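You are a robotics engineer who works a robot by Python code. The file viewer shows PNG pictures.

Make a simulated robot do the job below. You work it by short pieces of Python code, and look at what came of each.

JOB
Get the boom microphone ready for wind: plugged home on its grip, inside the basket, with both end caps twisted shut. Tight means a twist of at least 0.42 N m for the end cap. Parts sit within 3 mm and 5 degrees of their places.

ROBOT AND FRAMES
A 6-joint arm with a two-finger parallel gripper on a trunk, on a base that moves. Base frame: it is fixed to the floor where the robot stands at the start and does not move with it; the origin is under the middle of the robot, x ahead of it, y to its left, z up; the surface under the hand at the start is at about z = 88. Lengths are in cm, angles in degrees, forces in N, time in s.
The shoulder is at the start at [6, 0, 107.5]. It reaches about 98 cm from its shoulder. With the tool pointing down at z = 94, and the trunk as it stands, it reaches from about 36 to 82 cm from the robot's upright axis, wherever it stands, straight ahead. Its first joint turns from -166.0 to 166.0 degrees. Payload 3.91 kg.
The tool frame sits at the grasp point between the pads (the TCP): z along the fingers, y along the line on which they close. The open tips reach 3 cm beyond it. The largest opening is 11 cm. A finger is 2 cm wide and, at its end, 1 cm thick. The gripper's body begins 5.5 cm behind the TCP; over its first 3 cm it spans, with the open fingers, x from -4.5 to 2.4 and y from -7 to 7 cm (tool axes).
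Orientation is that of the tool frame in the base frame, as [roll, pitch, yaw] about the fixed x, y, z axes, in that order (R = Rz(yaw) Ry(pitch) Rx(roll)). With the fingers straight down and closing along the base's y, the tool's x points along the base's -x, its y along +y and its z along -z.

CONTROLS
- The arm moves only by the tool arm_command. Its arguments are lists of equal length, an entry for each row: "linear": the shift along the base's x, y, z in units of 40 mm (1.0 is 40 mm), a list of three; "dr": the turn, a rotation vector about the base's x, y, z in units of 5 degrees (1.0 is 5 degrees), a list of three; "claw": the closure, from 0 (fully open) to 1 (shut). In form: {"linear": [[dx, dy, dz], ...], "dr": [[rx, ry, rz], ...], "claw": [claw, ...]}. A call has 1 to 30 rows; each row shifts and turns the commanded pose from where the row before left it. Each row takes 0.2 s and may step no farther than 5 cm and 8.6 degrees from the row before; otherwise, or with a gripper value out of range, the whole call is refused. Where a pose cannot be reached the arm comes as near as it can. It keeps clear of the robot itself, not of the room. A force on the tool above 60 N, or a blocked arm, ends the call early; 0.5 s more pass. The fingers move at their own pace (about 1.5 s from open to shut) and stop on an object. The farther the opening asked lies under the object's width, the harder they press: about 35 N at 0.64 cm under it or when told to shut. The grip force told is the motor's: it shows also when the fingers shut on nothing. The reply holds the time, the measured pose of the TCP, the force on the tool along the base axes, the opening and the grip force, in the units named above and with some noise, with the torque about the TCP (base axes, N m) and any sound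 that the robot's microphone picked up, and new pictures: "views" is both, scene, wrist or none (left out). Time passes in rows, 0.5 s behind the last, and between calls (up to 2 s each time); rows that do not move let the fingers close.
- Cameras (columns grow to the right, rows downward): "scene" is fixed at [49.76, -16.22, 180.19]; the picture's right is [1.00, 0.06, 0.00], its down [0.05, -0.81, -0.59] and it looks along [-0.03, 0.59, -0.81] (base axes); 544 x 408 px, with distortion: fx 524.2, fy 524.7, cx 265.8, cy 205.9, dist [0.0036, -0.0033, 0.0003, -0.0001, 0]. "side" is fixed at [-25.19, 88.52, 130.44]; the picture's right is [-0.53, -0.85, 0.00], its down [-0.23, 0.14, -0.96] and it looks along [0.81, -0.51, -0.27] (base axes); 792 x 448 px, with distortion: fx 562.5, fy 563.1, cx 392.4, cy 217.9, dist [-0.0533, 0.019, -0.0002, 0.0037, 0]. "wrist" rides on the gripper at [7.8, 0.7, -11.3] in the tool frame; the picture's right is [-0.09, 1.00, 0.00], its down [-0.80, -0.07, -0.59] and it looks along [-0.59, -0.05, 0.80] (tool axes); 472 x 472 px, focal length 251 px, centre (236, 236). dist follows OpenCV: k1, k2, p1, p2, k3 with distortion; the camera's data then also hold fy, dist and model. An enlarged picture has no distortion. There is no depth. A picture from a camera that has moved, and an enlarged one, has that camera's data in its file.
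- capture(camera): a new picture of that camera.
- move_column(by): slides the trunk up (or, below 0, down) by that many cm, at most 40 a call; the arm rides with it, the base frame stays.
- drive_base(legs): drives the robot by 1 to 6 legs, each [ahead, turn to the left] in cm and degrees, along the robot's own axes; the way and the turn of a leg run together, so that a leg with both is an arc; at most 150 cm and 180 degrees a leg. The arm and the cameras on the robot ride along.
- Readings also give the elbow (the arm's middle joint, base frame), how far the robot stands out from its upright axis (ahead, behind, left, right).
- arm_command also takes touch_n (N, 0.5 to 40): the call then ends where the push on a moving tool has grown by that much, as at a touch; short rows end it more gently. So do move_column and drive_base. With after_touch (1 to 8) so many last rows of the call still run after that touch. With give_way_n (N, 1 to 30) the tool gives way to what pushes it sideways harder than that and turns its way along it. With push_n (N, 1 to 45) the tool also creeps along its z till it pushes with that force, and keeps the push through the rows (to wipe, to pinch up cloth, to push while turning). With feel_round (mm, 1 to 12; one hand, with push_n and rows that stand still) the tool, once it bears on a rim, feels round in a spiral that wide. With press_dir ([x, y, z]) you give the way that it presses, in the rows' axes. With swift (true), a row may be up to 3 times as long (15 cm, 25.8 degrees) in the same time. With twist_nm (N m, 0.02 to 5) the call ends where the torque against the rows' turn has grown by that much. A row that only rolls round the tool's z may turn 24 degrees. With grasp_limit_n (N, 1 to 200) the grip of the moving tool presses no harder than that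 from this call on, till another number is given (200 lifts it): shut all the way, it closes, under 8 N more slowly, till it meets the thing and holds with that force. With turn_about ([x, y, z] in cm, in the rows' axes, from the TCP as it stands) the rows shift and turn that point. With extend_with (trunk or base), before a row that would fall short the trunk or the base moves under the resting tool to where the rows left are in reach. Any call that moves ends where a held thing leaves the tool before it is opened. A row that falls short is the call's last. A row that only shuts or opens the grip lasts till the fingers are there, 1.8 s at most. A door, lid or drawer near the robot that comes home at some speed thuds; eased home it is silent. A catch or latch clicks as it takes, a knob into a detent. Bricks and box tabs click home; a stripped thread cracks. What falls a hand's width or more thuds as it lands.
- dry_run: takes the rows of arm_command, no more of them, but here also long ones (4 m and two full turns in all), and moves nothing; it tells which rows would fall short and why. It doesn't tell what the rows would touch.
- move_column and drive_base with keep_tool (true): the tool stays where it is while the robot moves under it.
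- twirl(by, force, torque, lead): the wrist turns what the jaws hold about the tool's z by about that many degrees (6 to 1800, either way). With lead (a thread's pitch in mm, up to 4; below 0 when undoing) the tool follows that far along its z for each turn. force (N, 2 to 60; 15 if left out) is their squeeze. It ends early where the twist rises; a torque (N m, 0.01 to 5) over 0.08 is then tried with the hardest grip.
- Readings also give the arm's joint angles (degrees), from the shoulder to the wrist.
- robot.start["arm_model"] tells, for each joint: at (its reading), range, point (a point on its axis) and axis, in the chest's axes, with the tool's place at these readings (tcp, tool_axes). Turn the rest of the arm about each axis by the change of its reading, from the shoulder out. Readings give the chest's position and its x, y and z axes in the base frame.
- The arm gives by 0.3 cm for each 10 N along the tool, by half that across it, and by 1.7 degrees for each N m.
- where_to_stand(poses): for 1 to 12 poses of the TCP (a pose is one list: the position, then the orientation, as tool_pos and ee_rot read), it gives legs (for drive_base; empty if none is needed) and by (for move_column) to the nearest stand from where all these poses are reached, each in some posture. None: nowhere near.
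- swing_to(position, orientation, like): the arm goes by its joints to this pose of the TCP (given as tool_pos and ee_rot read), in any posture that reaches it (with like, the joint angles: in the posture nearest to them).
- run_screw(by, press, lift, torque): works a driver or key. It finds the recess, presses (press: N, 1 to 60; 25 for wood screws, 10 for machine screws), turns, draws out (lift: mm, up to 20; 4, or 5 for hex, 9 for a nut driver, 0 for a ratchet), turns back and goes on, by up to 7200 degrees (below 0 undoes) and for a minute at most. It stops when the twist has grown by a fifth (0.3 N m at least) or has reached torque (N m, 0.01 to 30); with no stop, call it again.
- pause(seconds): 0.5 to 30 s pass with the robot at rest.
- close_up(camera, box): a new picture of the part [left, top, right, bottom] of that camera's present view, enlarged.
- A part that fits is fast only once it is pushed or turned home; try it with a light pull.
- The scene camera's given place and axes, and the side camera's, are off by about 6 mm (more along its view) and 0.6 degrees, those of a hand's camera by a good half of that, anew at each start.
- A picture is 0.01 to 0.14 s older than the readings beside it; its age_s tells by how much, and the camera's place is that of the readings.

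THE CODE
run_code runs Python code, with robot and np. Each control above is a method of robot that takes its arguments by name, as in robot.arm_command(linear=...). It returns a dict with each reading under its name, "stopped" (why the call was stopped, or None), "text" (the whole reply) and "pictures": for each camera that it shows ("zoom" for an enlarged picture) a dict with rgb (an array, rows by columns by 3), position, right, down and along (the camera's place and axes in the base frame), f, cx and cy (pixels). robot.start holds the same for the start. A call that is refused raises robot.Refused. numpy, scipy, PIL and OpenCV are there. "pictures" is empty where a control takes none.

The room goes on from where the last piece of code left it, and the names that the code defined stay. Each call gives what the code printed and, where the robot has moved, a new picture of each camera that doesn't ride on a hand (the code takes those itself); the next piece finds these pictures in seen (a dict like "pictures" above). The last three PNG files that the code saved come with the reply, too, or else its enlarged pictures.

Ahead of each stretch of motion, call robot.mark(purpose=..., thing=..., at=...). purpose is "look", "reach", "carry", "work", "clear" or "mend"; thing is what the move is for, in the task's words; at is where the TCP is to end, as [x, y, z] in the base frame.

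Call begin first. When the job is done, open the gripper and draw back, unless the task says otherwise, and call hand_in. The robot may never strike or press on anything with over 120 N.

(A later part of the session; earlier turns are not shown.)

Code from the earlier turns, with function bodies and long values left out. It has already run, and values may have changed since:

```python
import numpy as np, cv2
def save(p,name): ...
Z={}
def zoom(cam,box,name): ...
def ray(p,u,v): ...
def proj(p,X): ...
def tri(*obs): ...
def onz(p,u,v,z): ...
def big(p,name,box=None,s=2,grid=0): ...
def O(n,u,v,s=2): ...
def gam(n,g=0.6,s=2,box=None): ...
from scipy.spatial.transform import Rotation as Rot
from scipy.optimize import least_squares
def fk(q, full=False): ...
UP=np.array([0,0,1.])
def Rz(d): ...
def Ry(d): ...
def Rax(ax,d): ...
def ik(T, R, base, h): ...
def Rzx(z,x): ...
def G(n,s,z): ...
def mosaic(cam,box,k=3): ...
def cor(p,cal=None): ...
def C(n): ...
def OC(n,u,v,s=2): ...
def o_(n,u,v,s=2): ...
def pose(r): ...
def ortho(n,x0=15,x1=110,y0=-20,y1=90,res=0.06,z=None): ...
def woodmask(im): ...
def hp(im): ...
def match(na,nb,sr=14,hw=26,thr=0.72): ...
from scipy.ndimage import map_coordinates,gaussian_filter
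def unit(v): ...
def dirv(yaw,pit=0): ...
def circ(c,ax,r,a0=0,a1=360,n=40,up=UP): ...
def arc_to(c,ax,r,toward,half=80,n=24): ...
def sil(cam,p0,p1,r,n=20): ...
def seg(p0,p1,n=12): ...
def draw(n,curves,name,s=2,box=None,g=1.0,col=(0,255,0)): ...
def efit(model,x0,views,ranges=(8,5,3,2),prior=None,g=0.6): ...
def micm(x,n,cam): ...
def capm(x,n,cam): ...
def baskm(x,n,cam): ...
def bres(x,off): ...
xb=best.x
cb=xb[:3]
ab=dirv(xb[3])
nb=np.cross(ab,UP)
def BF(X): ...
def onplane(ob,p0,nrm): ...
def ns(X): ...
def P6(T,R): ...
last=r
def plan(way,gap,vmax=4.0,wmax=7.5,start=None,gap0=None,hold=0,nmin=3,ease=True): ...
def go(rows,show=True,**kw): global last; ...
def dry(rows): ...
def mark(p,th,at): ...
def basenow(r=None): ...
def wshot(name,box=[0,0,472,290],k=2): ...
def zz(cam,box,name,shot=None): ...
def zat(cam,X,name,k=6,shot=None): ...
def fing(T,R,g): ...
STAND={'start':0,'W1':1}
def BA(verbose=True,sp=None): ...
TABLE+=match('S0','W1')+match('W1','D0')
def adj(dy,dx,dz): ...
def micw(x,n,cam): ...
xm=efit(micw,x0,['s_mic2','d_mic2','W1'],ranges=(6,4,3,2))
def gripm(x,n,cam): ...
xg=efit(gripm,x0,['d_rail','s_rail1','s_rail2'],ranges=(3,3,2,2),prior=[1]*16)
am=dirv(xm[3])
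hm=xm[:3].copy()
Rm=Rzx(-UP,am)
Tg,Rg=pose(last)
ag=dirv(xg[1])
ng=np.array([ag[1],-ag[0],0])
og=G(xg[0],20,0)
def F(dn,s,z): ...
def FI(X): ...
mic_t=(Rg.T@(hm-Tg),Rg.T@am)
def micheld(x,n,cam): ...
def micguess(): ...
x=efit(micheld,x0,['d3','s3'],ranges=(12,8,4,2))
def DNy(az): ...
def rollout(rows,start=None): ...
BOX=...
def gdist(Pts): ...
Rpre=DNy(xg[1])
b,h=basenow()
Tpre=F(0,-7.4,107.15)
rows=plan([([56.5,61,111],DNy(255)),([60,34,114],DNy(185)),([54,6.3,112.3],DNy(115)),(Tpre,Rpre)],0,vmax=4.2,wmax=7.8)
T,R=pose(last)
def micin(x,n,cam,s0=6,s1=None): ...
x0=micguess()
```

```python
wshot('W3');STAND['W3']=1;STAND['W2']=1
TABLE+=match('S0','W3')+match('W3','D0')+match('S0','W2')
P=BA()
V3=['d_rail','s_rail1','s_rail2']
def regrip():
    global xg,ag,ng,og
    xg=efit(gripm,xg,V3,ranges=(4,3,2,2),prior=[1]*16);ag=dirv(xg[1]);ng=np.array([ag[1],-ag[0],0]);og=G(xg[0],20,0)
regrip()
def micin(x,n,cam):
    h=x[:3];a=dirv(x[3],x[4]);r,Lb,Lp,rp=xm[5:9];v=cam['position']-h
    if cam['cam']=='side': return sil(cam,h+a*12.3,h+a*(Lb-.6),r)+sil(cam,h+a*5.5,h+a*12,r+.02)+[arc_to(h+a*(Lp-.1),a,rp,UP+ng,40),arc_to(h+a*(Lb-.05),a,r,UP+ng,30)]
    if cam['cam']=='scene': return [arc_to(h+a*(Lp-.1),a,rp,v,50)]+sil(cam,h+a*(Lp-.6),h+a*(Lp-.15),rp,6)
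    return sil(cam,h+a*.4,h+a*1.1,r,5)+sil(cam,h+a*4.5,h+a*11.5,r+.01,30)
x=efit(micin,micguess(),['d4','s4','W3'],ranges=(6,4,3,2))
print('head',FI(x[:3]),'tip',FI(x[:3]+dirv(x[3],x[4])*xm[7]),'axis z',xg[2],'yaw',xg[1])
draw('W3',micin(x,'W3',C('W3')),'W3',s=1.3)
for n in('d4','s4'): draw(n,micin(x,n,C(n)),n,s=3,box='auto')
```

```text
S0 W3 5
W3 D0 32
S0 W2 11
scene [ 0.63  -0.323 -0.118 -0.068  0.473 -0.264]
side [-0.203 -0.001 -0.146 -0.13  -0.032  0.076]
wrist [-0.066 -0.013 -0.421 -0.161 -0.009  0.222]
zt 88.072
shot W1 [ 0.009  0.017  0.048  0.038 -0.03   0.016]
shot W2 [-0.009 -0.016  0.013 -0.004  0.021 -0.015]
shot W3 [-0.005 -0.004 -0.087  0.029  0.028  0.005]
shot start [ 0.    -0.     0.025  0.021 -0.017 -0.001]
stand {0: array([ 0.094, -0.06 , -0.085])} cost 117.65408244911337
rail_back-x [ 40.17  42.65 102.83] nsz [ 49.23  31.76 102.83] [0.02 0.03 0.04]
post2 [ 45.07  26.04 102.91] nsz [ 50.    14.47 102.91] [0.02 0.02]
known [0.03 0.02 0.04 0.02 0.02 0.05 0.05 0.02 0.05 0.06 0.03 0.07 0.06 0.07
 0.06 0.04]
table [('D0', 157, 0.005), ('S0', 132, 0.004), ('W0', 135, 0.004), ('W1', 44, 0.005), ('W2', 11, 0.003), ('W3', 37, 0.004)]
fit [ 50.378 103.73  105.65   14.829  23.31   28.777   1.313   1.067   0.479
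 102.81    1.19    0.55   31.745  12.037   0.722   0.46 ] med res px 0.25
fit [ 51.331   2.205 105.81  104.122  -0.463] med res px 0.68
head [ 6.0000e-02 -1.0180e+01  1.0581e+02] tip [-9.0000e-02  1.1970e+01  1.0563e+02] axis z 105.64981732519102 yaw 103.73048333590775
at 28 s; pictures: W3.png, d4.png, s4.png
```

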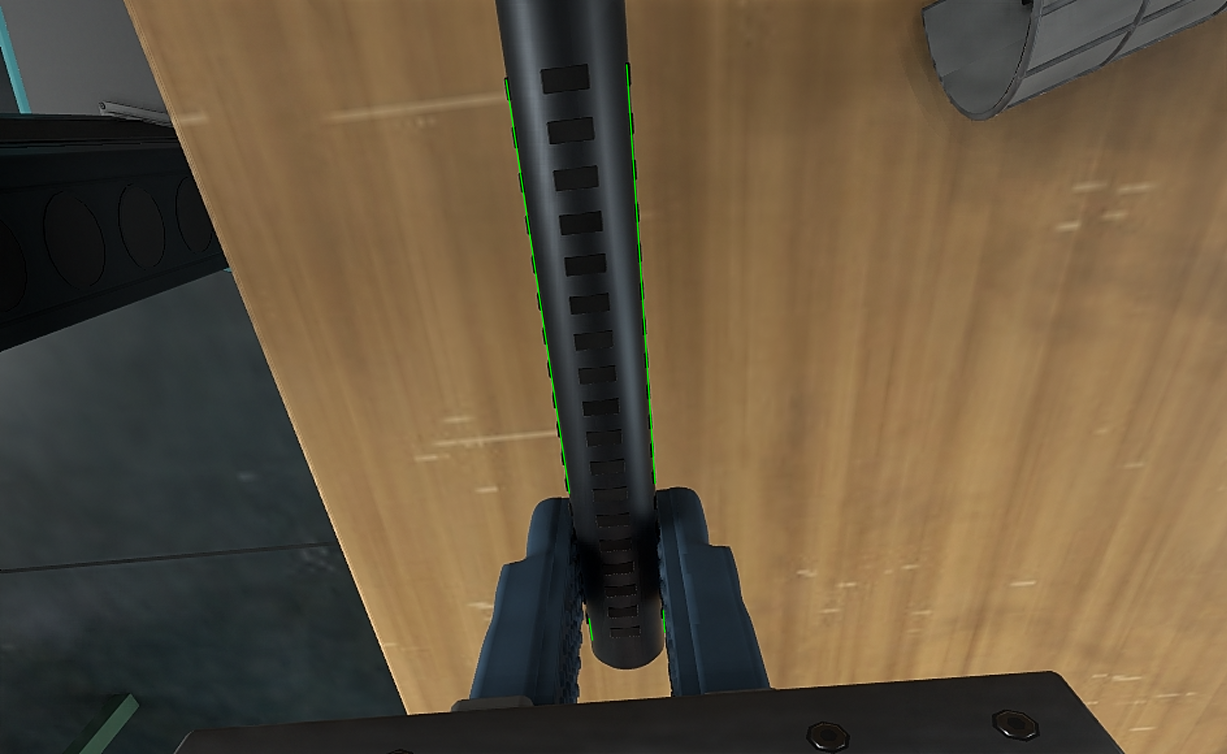

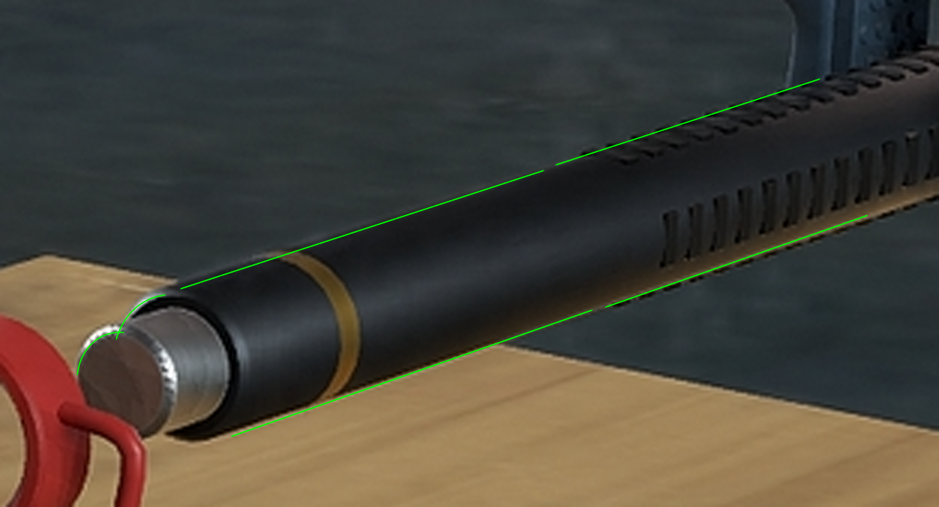

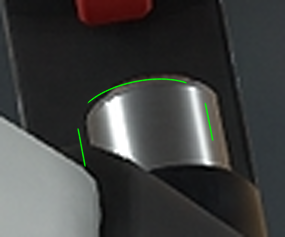

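```python
def rel(steps,claw=1.0):
    """steps: list of (shift cm, rotvec deg, n rows)"""
    lin=[];dr=[]
    for s,w,n in steps:
        lin+=[(np.array(s,float)/n/4).round(6).tolist()]*n;dr+=[(np.array(w,float)/n/5).round(6).tolist()]*n
    return dict(linear=lin,dr=dr,claw=[claw]*len(lin))
def st(r=None):
    r=r or last;T,R=pose(r);f=np.array(r.get('mean force',r['wrist_force']));m=np.array(r['moment'])
    print('t',r['t'],'TCP(n,s,z)',FI(T),'rot',r['ee_rot'],'F(n,s,z)',np.round([f@ng,f@ag,f[2]],1),'M',np.round([m@ng,m@ag,m[2]],2),'gap',r['finger_gap'],'grip',r['gripper_force'],'stopped',r['stopped'])
    keys=('t:','tool_pos','ee_rot','wrist_force','mean force','moment','finger_gap','gripper_force','elbow','trunk travel','robot x','stands out','chest')
    print('   ',' | '.join(l for l in r['text'].split('\n') if not l.startswith(keys)))
z3=np.zeros(3)
mark('work','microphone',F(0,10.5,107.2))
r=go(rel([(ag*1.5-UP*.13-ng*.04,ng*.35-UP*.2,3),(ag*8,z3,16)]),show=False,touch_n=6);st()
zat('side',F(0,16,105.6),'d5',5);zat('scene',F(0,20,105.6),'s5',5)
draw('d5',gripm(xg,'d_rail',C('d5')),'d5',s=2);draw('s5',gripm(xg,'s_rail1',C('s5')),'s5',s=2);
```

```text
t 31.9 TCP(n,s,z) [-3.0000e-02  1.9700e+00  1.0737e+02] rot [179.7, -0.2, 103.4] F(n,s,z) [-1.8 -0.8 -2.8] M [-0.31  0.    0.18] gap 1.79 grip 34.7 stopped None
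    joint angles: [97.8, 13.9, 0.0, 110.3, 0.3, 55.6, 67.2] | joints allow a turn about the tool's z of: [100.0, -240.0]
at 32 s; pictures: scene, side, d5.png, s5.png
```

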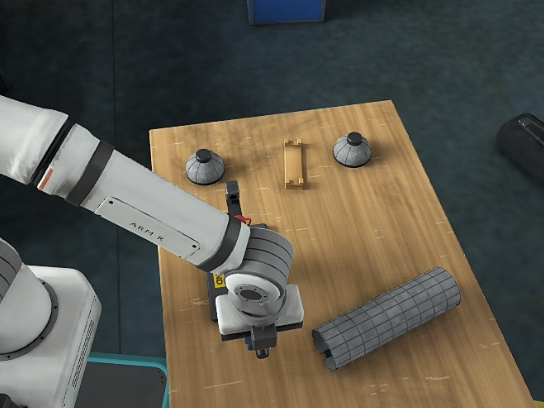

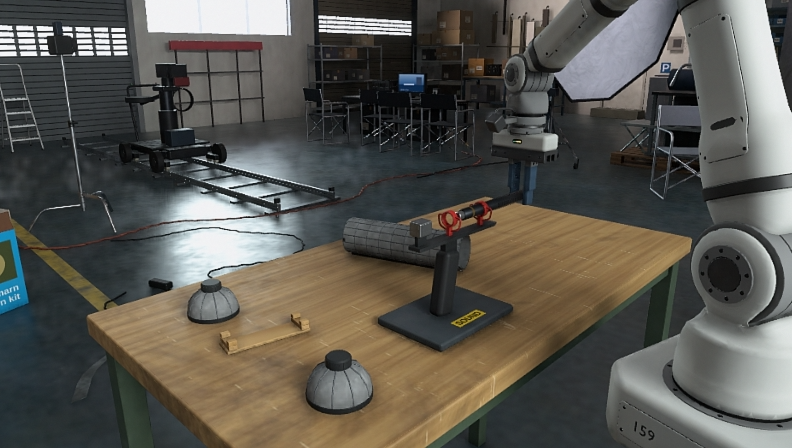

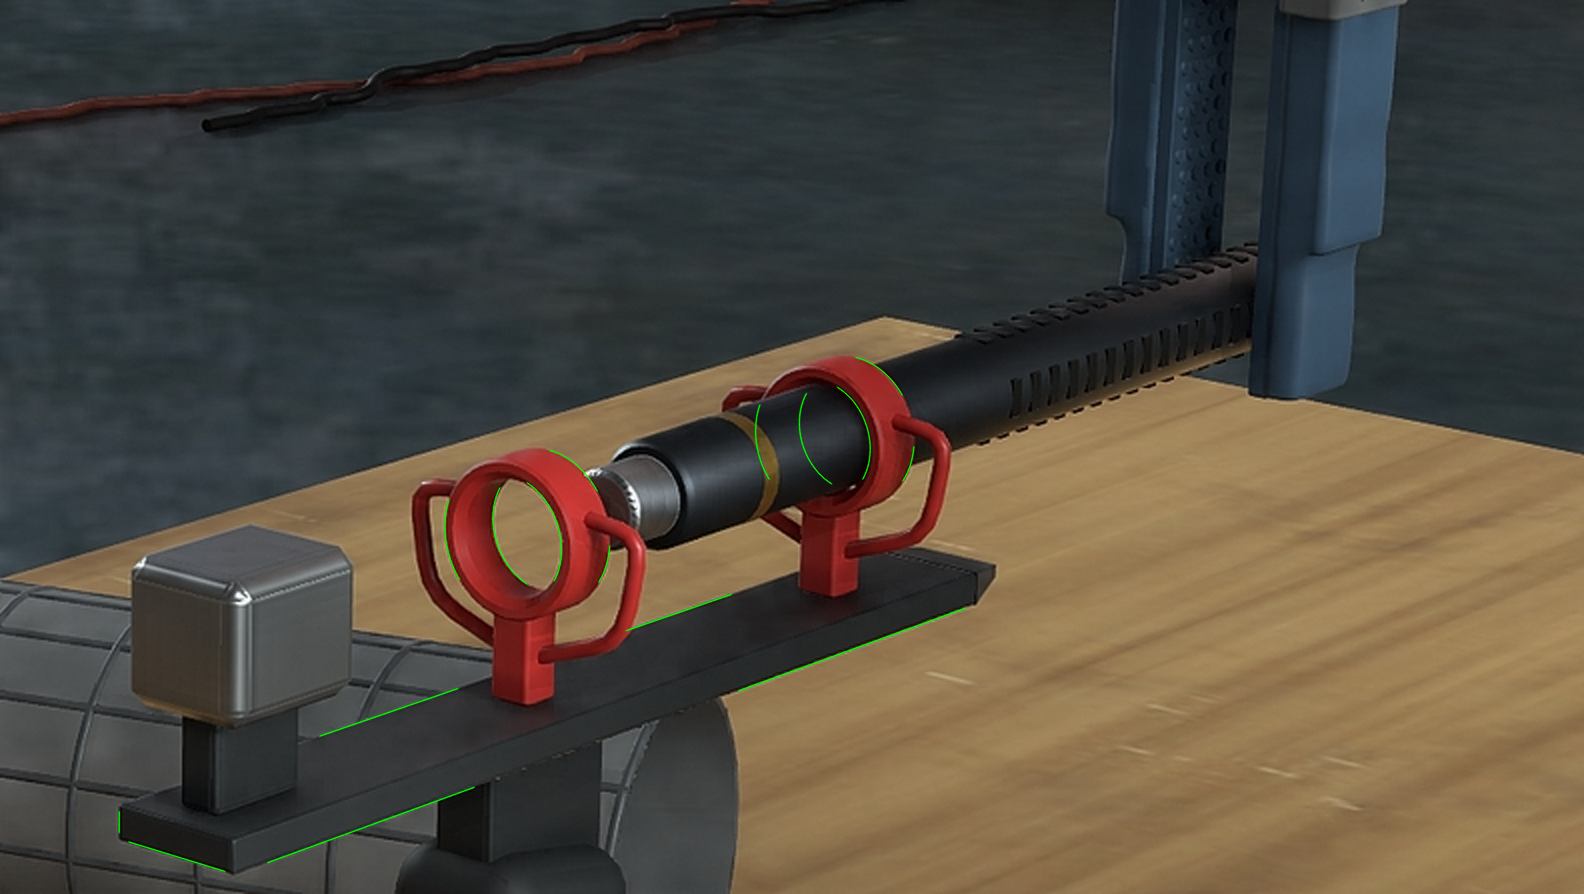

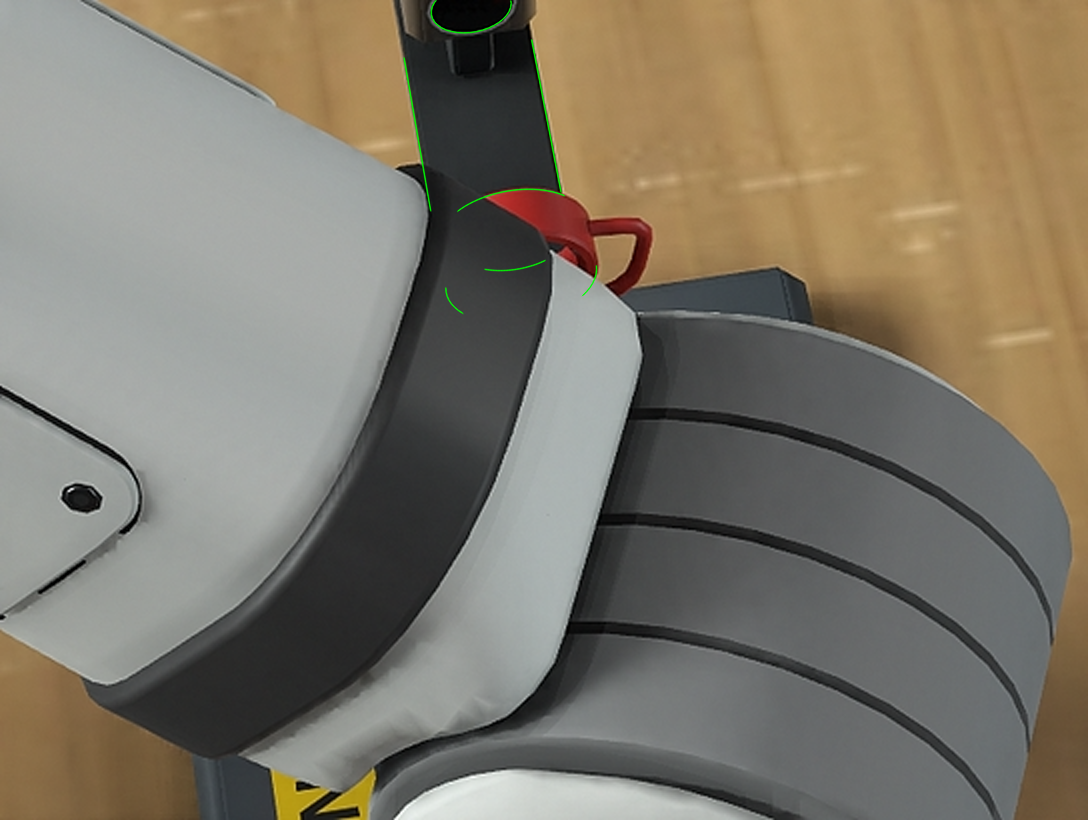

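```python
np.set_printoptions(suppress=True)
r=go(rel([(ag*1.0-UP*.2,UP*.25,2),(ag*5.7,z3,12)]),show=False,touch_n=6);st()
zat('side',F(0,22,105.6),'d5',6);wshot('W4')
draw('d5',gripm(xg,'d_rail',C('d5')),'d5',s=2);big(Z['W4'],'W4',s=1.3)
```

```text
t 35.2 TCP(n,s,z) [ -0.04   8.64 107.12] rot [179.7, -0.7, 103.5] F(n,s,z) [-2. -1.  0.] M [-0.08  0.06  0.13] gap 1.79 grip 35.1 stopped None
    joint angles: [90.0, 11.4, 0.0, 114.1, 1.0, 54.4, 74.5] | joints allow a turn about the tool's z of: [90.0, -240.0]
at 35 s; pictures: scene, side, d5.png, W4.png
```

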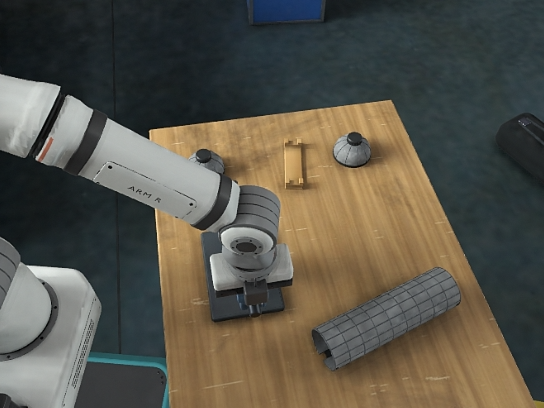

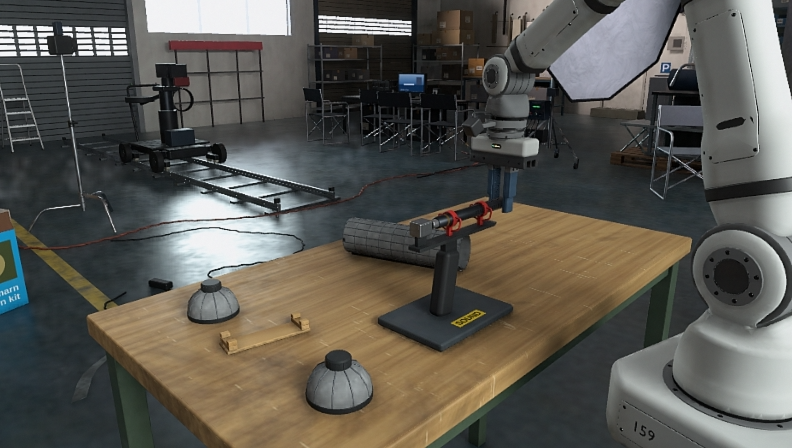

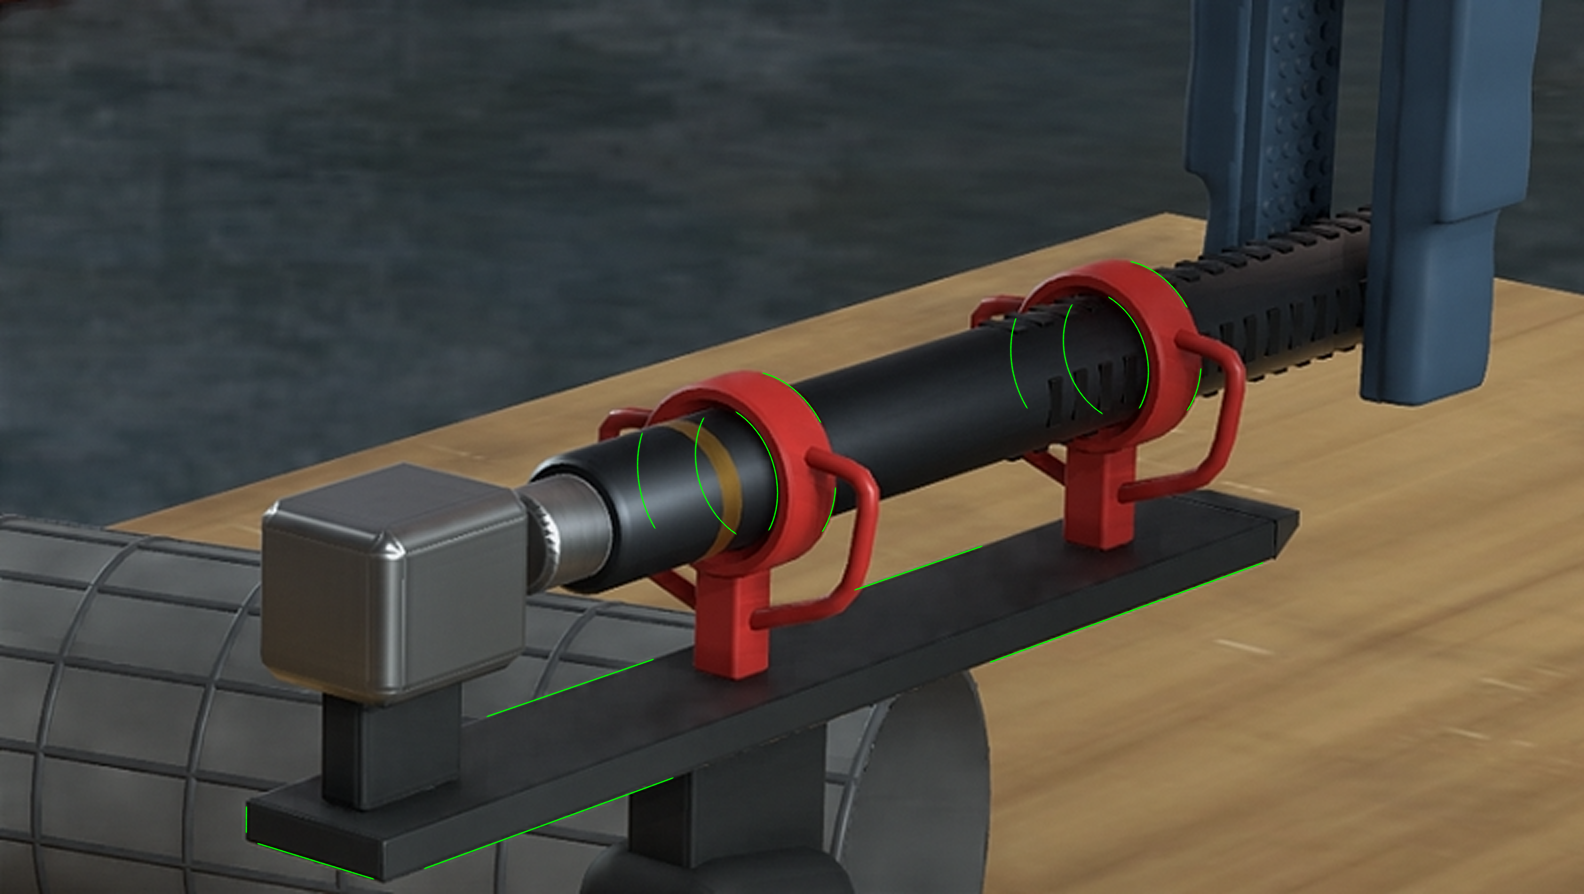

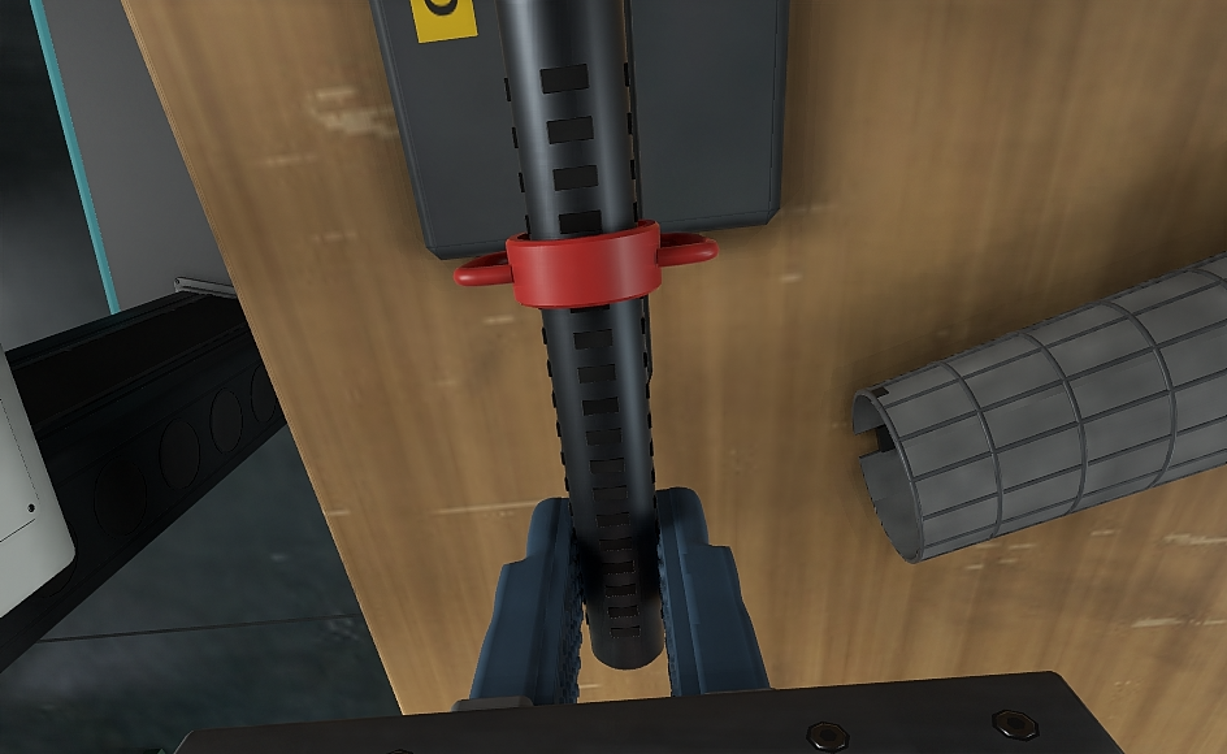

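```python
r=go(rel([(ag*.4-ng*.06,z3,2),(ag*1.9,z3,10)]),show=False,touch_n=12);st()
zat('side',F(0,22,105.6),'d5',6)
draw('d5',gripm(xg,'d_rail',C('d5')),'d5',s=2);
```

```text
t 37.9 TCP(n,s,z) [ -0.22  10.61 107.15] rot [179.6, -0.7, 103.4] F(n,s,z) [ 1.6 -9.   3. ] M [-0.06  0.02  0.05] gap 1.79 grip 35.3 stopped None
    joint angles: [87.4, 10.6, 0.0, 115.2, 1.0, 54.0, 77.3] | joints allow a turn about the tool's z of: [90.0, -250.0] | heard: snap
at 38 s; pictures: scene, side, d5.png
```

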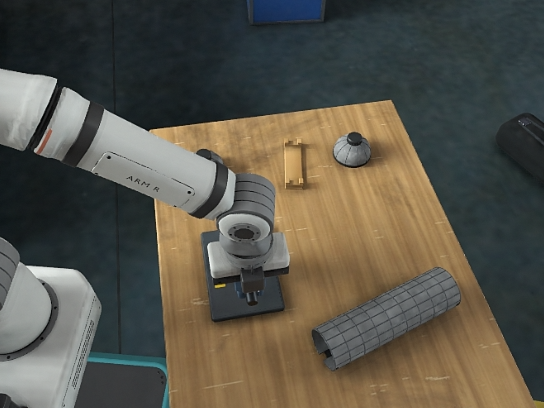

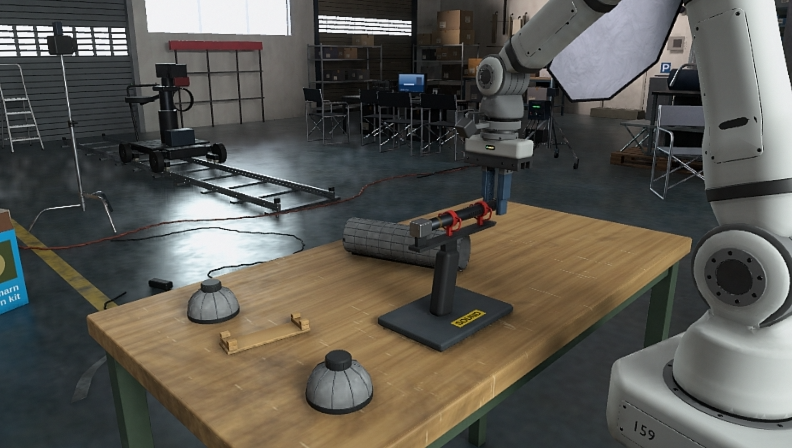

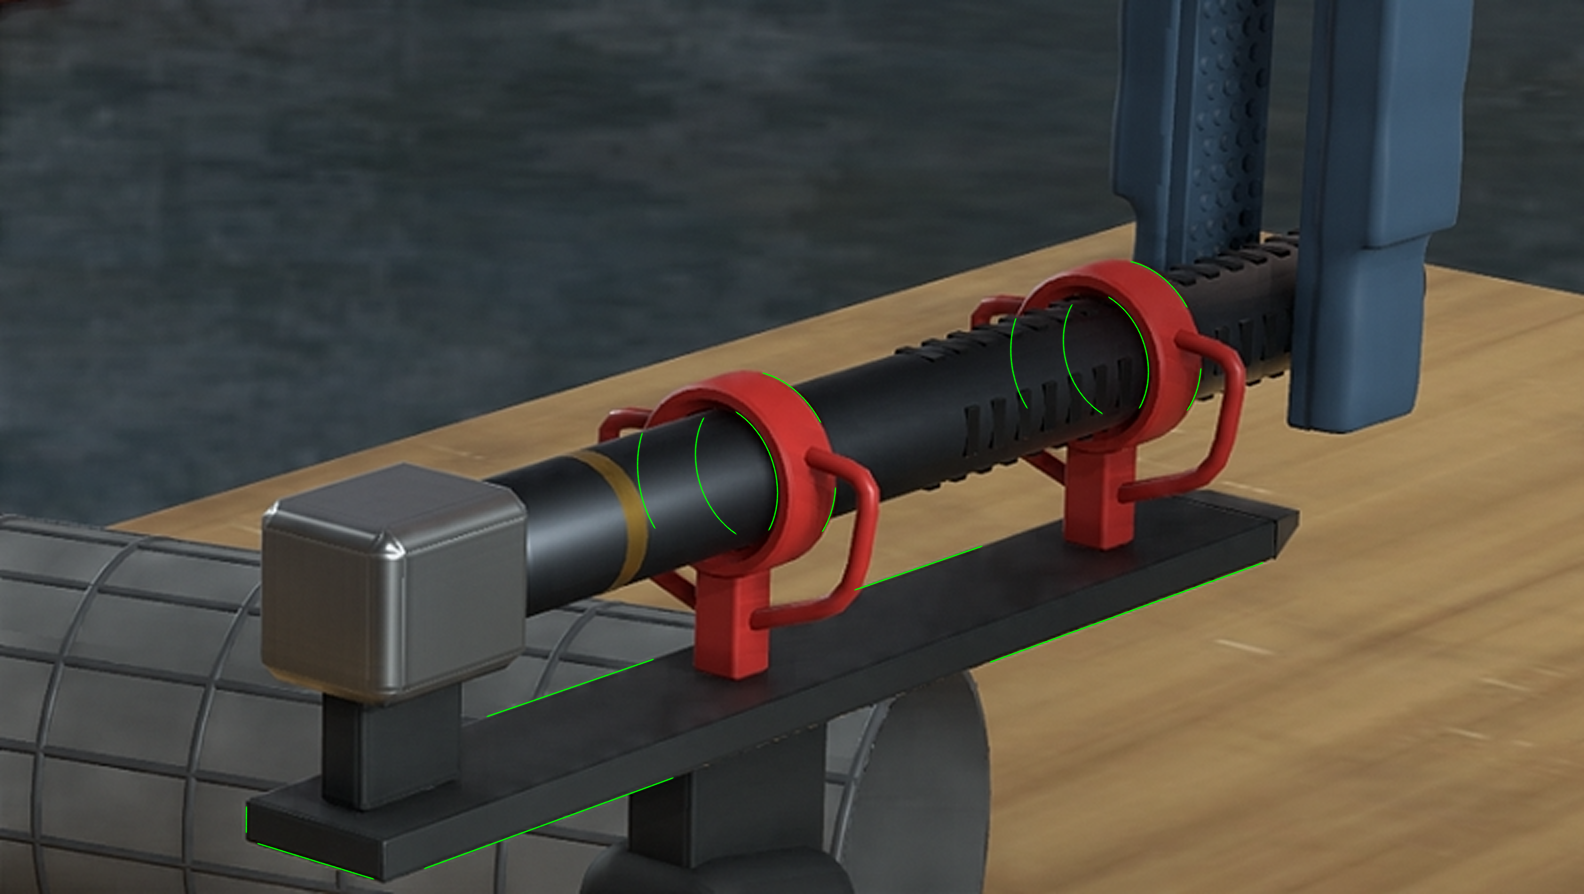

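```python
r=go(rel([(-ag*.45,z3,3),(z3,z3,2)]),show=False);st()
```

```text
t 39.0 TCP(n,s,z) [ -0.22  10.61 107.15] rot [179.6, -0.7, 103.4] F(n,s,z) [0.6 2.7 0.9] M [-0.1  -0.06  0.03] gap 1.79 grip 35.1 stopped None
    joint angles: [87.6, 10.6, 0.0, 115.1, 1.1, 54.0, 77.0] | joints allow a turn about the tool's z of: [90.0, -250.0]
at 39 s; pictures: scene, side
```

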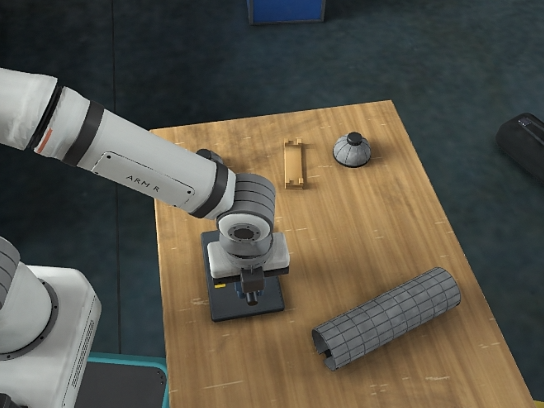

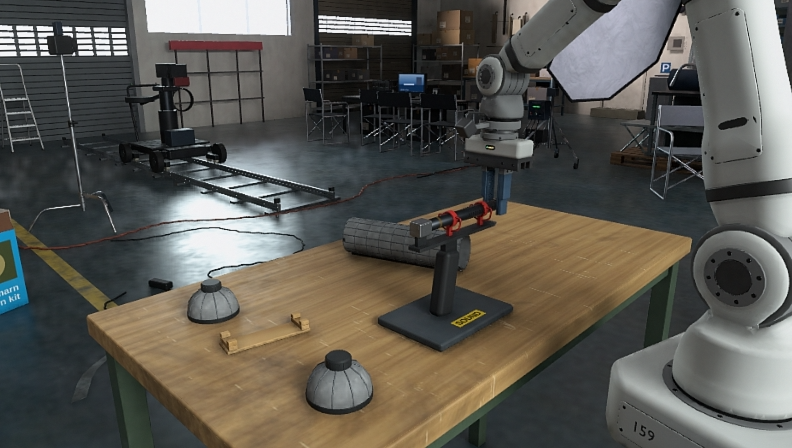

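```python
def rebask():
    global xb,cb,ab,nb
    s=least_squares(bres,xb,args=(2,),loss='soft_l1');xb=s.x;cb=xb[:3].copy();ab=dirv(xb[3]);nb=np.cross(ab,UP);print(xb.round(3),np.sqrt(np.mean(s.fun**2)))
rebask()
Tb=cb+UP*1.0;Rb=Rzx(-UP,ab)
T,R=pose(last)
mark('clear','microphone',T+UP*5)
r=go(dict(linear=[[0,0,0]],dr=[[0,0,0]],claw=[1-4.5/11]),show=False);st()
mark('reach','basket',Tb)
T,R=pose(last)
rows=plan([(T+UP*4.5+ng*.3,R),(T+UP*6+ng*9,DNy(80)),(Tb+UP*9.5,Rb)],11,gap0=4.5,vmax=3.5)
dry(rows);r=go(rows,show=False);st()
wshot('W5');STAND['W5']=1;STAND['W4']=1
def bgrid(c,a,x=None):
    x=xb if x is None else x;r,L=x[4:6];e2=np.cross(a,UP);e2/=np.linalg.norm(e2);e1=np.cross(e2,a)
    return [circ(c+a*L*(h/9-.5),a,r,-75,75) for h in range(10)]+[seg(c-a*L/2,c+a*L/2)+r*(np.cos(np.radians(k*x[7]))*e1+np.sin(np.radians(k*x[7]))*e2) for k in range(-2,3)]
draw('W5',bgrid(cb,ab),'W5',s=1.5)
zat('scene',F(0,20,105.6),'s6',3);big(Z['s6'],'s6',s=2)
```

```text
[ 70.834  24.957  92.057  30.609   3.934  26.767 -48.892  24.31 ] 0.9549409469766544
t 39.8 TCP(n,s,z) [ -0.06  10.54 107.01] rot [179.6, -0.4, 103.4] F(n,s,z) [0.1 1.1 0.2] M [ 0.01  0.01 -0.01] gap 4.49 grip 0.2 stopped None
    joint angles: [87.4, 10.7, 0.0, 115.2, 0.4, 53.8, 77.5] | joints allow a turn about the tool's z of: [90.0, -250.0]
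14 every row is in reach
t 43.1 TCP(n,s,z) [ 24.21   7.17 102.19] rot [-179.6, -0.1, 30.9] F(n,s,z) [-0.   0.3  0.6] M [ 0.01 -0.04  0.02] gap 11.0 grip 0.0 stopped None
    joint angles: [85.8, 47.2, 0.0, 62.7, 0.5, 70.1, 151.8] | joints allow a turn about the tool's z of: [20.0, -320.0]
at 43 s; pictures: scene, side, W5.png, s6.png
```

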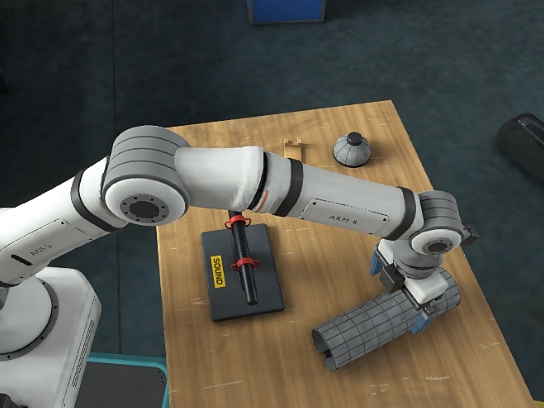

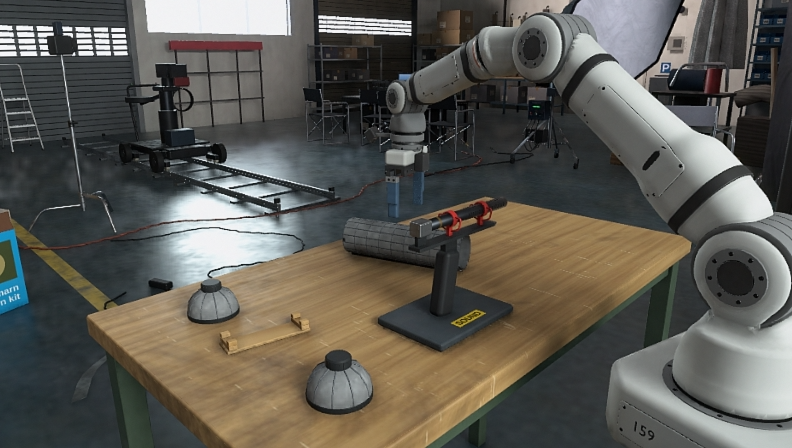

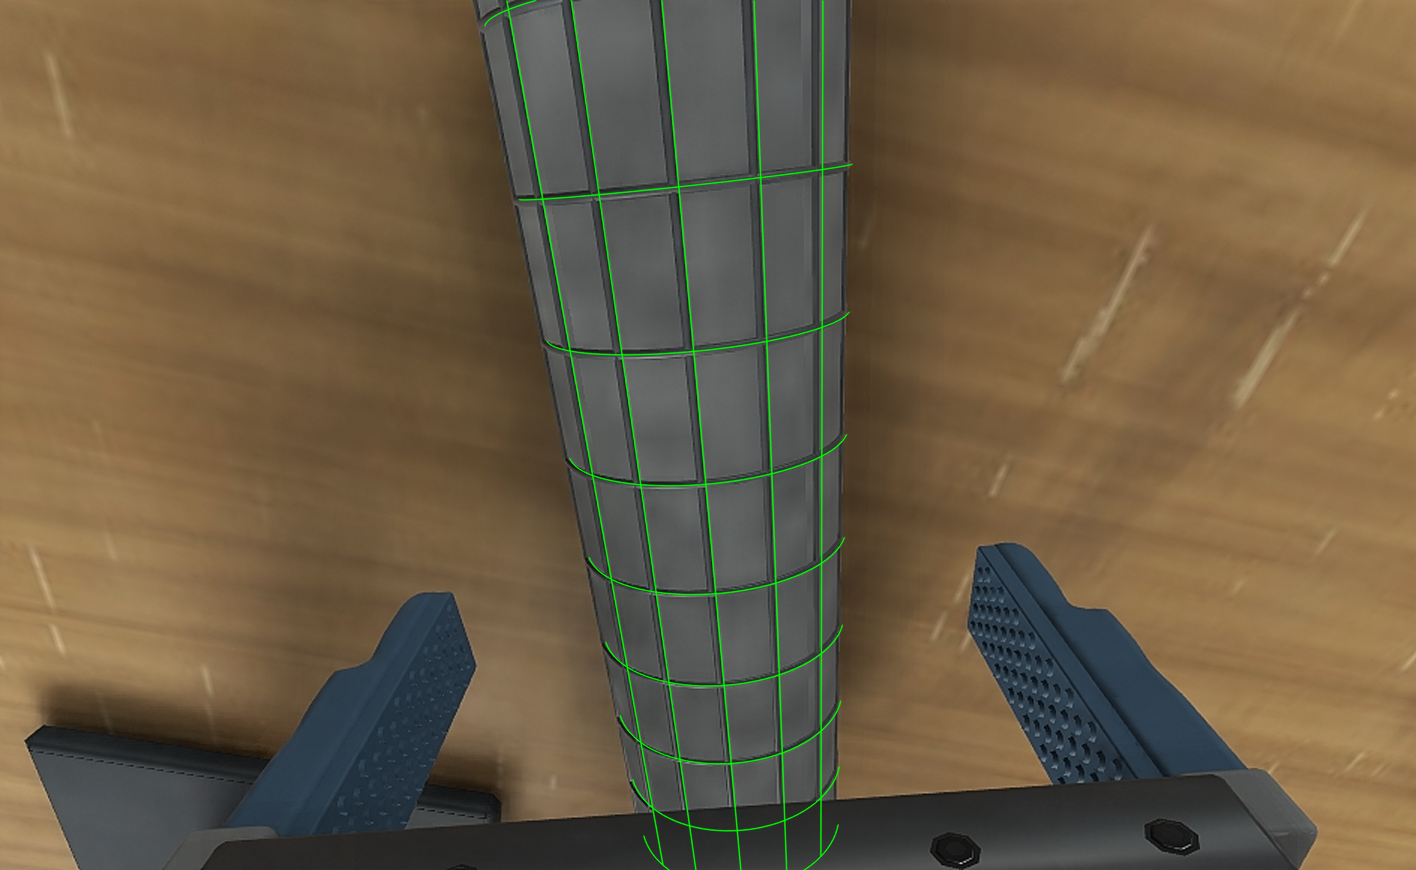

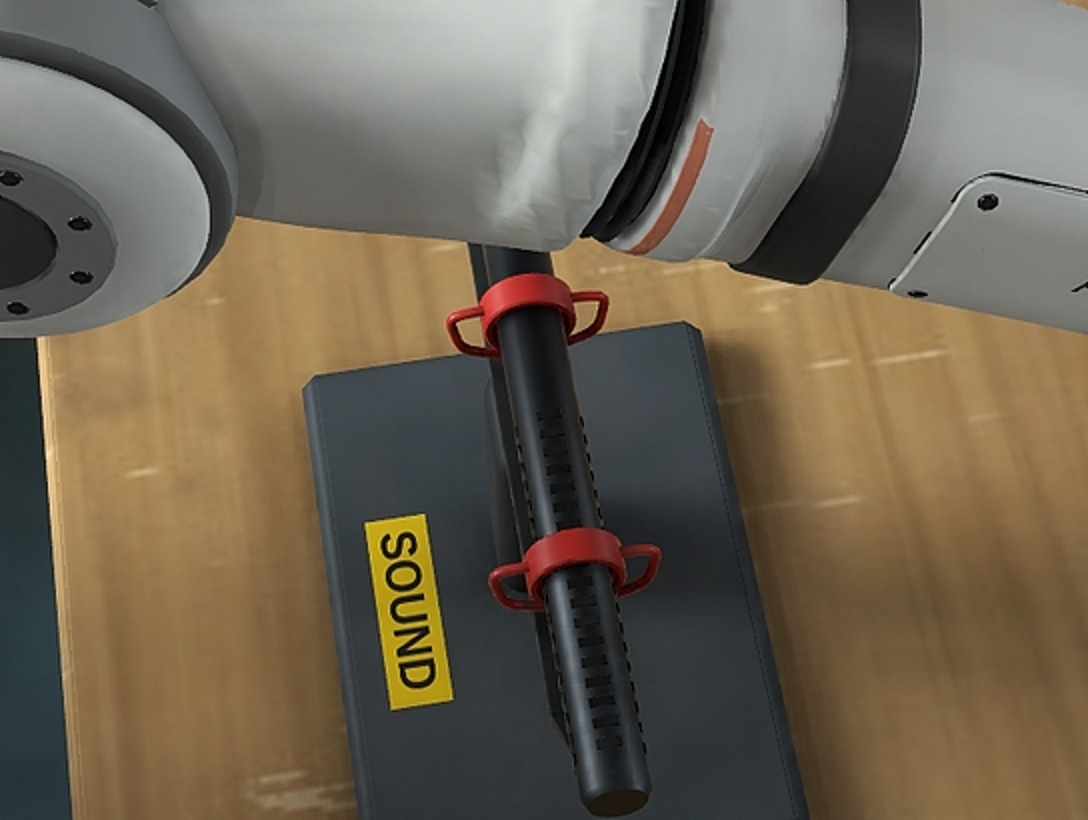

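```python
TABLE+=match('S0','W5')+match('W5','D0')+match('S0','W4')
P=BA();regrip();rebask()
def wirefit(model,x0,views,R_=(5,3,2),prior=None):
    """fit curves to dark/thin lines by their two edges' middle"""
    x=np.array(x0,float);cams={n:C(n) for n in views};ims={n:gaussian_filter(cams[n]['rgb'].astype(float).mean(2),1.0) for n in views}
    for Rr in R_:
        tg=[]
        for n in views:
            for k,wd in model(x,n,cams[n]):
                u=proj(cams[n],k);t=np.gradient(u,axis=0);t/=np.linalg.norm(t,axis=1)[:,None]+1e-9;nr=np.stack([-t[:,1],t[:,0]],1)
                w=wd*cams[n]['f']/((k-cams[n]['position'])@cams[n]['along'])/2
                d=np.arange(-Rr,Rr+.01,.25)
                def smp(off): q=u[:,None]+(d[None,:]+off[:,None])[...,None]*nr[:,None];return map_coordinates(ims[n],[q[...,1],q[...,0]],order=1,mode='nearest')
                sc=(smp(-w-1)-smp(-w+1))+(smp(w+1)-smp(w-1));j=sc.argmax(1);H,W=ims[n].shape
                ok=(sc.max(1)>4)&(j>0)&(j<len(d)-1)&(u[:,0]>6)&(u[:,0]<W-7)&(u[:,1]>6)&(u[:,1]<H-7)
                tg.append((u+d[j][:,None]*nr,nr,ok*1.))
        def res(x):
            o=[];i=0
            for n in views:
                for k,wd in model(x,n,cams[n]): o.append(((proj(cams[n],k)-tg[i][0])*tg[i][1]).sum(1)*tg[i][2]);i+=1
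            if prior is not None: o.append((x-x0)/np.array(prior))
            return np.concatenate(o)
        s=least_squares(res,x,loss='soft_l1',f_scale=.5);x=s.x
    print('wirefit',x.round(3),np.median(np.abs(s.fun[s.fun!=0])).round(2));return x
def bframe(x):
    a=dirv(x[3],x[4]);e2=unit(np.cross(a,UP));e1=np.cross(e2,a);Rr=Rax(a,x[5]);return x[:3],a,Rr@e1,Rr@e2
def bwires(x,n,cam,span=(-12.5,12.5),maxang=62):
    c,a,e1,e2=bframe(x);r,L=xb[4:6];v=cam['position']-c;v=unit(v-a*(v@a));out=[]
    c0,a0,f1,f2=bframe(XB0);v0=cam['position']-c0;v0=unit(v0-a0*(v0@a0));tv=np.degrees(np.arctan2(v0@f2,v0@f1))
    sp=SPAN.get(n,span)
    for k in range(-6,7):
        t=np.radians(k*24.3)
        if abs(k*24.3-tv)<maxang: out.append((seg(c+a*sp[0],c+a*sp[1],40)+r*(np.cos(t)*e1+np.sin(t)*e2),.17))
    for h in range(1,9):
        s=L*(h/9-.5)
        if sp[0]<s<sp[1]: t=np.radians(np.linspace(tv-45,tv+45,20));out.append((c+a*s+r*(np.cos(t)[:,None]*e1+np.sin(t)[:,None]*e2),.16))
    return out
SPAN={'W5':(-8,12),'W4':(-12.5,-4),'d_be2':(0,12.5)}
XB0=np.r_[cb,xb[3],0,0]
XB=wirefit(bwires,XB0,['W5','W4','s_bask','d_be2'],prior=[1,1,1,1,1,2])
draw('W5',[k for k,_ in bwires(XB,'W5',C('W5'))],'W5',s=1.5);
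```

```text
S0 W5 19
W5 D0 13
S0 W4 22
scene [ 0.639 -0.312 -0.048 -0.066  0.461 -0.279]
side [-0.179  0.034 -0.121 -0.128 -0.048  0.07 ]
wrist [-0.047 -0.01  -0.421 -0.151 -0.016  0.195]
zt 88.05
shot W1 [ 0.003  0.025  0.02   0.03  -0.012  0.018]
shot W2 [-0.015 -0.013 -0.007 -0.012  0.029 -0.014]
shot W3 [-0.011  0.005 -0.109  0.04   0.029 -0.   ]
shot W4 [ 0.011  0.01   0.065 -0.044 -0.001  0.046]
shot W5 [ 0.007 -0.029  0.038 -0.008 -0.024 -0.011]
shot start [ 0.    -0.    -0.008  0.036 -0.016 -0.001]
stand {0: array([ 0.1  , -0.071, -0.084])} cost 161.21901272736034
rail_back-x [ 40.16  42.65 102.8 ] nsz [ 49.23  31.77 102.8 ] [0.02 0.03 0.04]
post2 [ 45.07  26.06 102.88] nsz [ 50.    14.48 102.88] [0.02 0.02]
known [0.04 0.02 0.04 0.03 0.01 0.05 0.04 0.02 0.06 0.08 0.03 0.09 0.06 0.08
 0.05 0.05]
table [('D0', 170, 0.005), ('S0', 173, 0.005), ('W0', 135, 0.004), ('W1', 44, 0.005), ('W2', 11, 0.002), ('W3', 37, 0.005), ('W4', 22, 0.007), ('W5', 32, 0.005)]
fit [ 50.376 103.759 105.623  14.838  23.317  28.786   1.297   1.072   0.498
 102.784   1.189   0.552  31.754  12.054   0.721   0.469] med res px 0.25
[ 70.816  24.981  92.036  30.629   3.932  26.754 -48.886  24.31 ] 0.9532319958040707
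wirefit [70.802 25.041 92.005 30.623 -0.069  0.417] 0.28
at 43 s; pictures: W5.png
```

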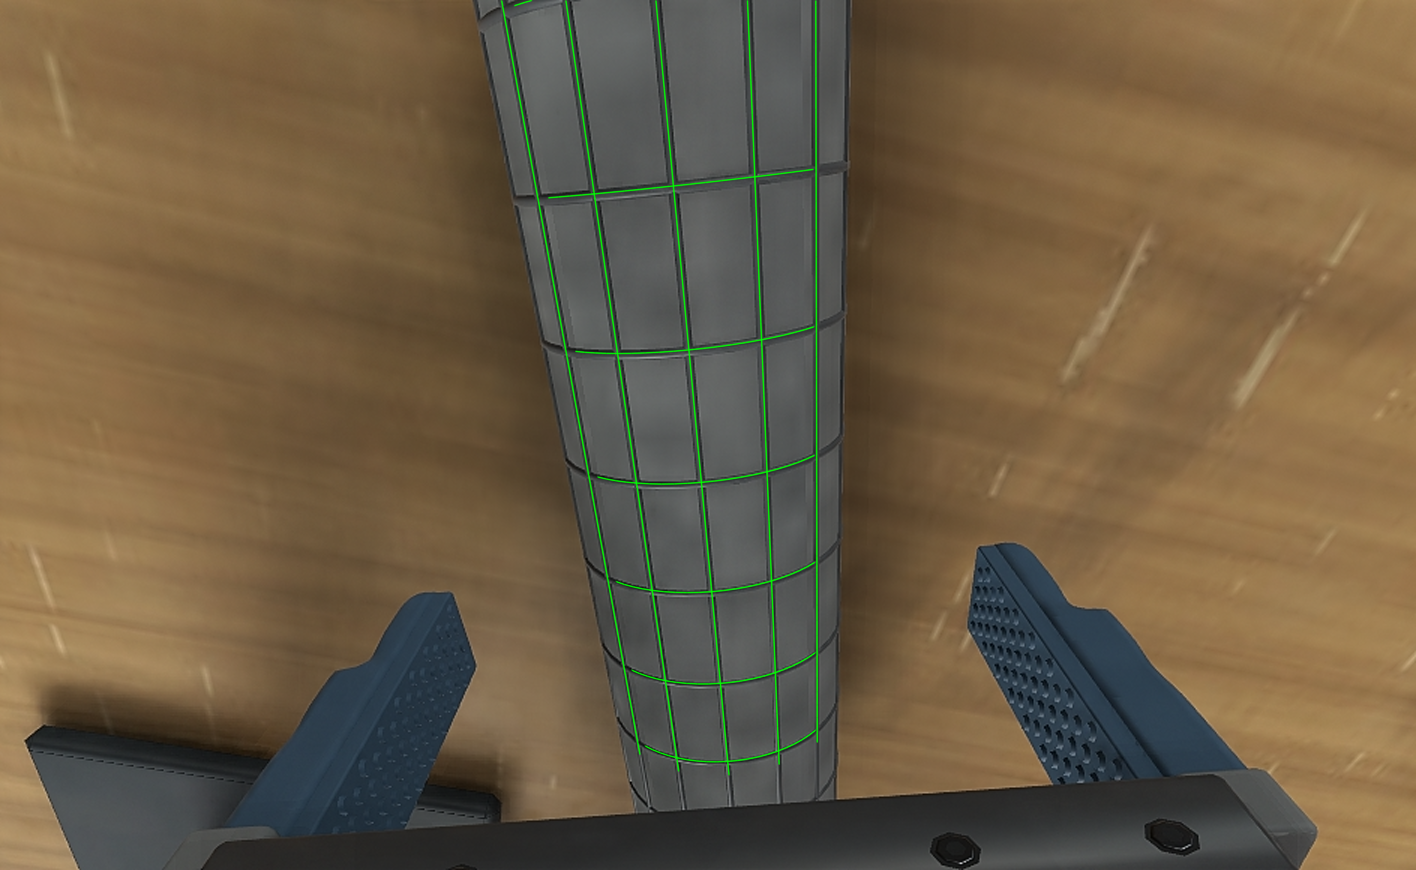

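```python
cb=XB[:3].copy();ab=dirv(XB[3]);Tb=cb+UP*1.0;Rb=Rzx(-UP,ab)
mark('reach','basket',Tb)
r=go(plan([(Tb+UP*5.5,Rb),(Tb,Rb)],10.2,gap0=11,vmax=2.4),show=False);st()
T,R=pose(last);print('err',(T-Tb).round(2))
if np.linalg.norm(T-Tb)<.25 and not r['stopped']:
    r=go(dict(linear=[[0,0,0]],dr=[[0,0,0]],claw=[1.0]),show=False,grasp_limit_n=22);st()
wshot('W6');STAND['W6']=1
draw('W6',[k for k,_ in bwires(XB,'W6',C('W6'),span=(-3,9))],'W6',s=1.3);
```

```text
t 44.9 TCP(n,s,z) [24.63  7.51 93.11] rot [180.0, 0.0, 30.4] F(n,s,z) [ 0.3 -0.6  0.8] M [-0.01 -0.05  0.05] gap 10.61 grip 0.0 stopped None
    joint angles: [85.4, 52.9, 0.0, 66.5, -0.1, 60.6, 152.9] | joints allow a turn about the tool's z of: [20.0, -320.0]
err [0.2  0.19 0.11]
at 45 s; pictures: scene, side, W6.png
```

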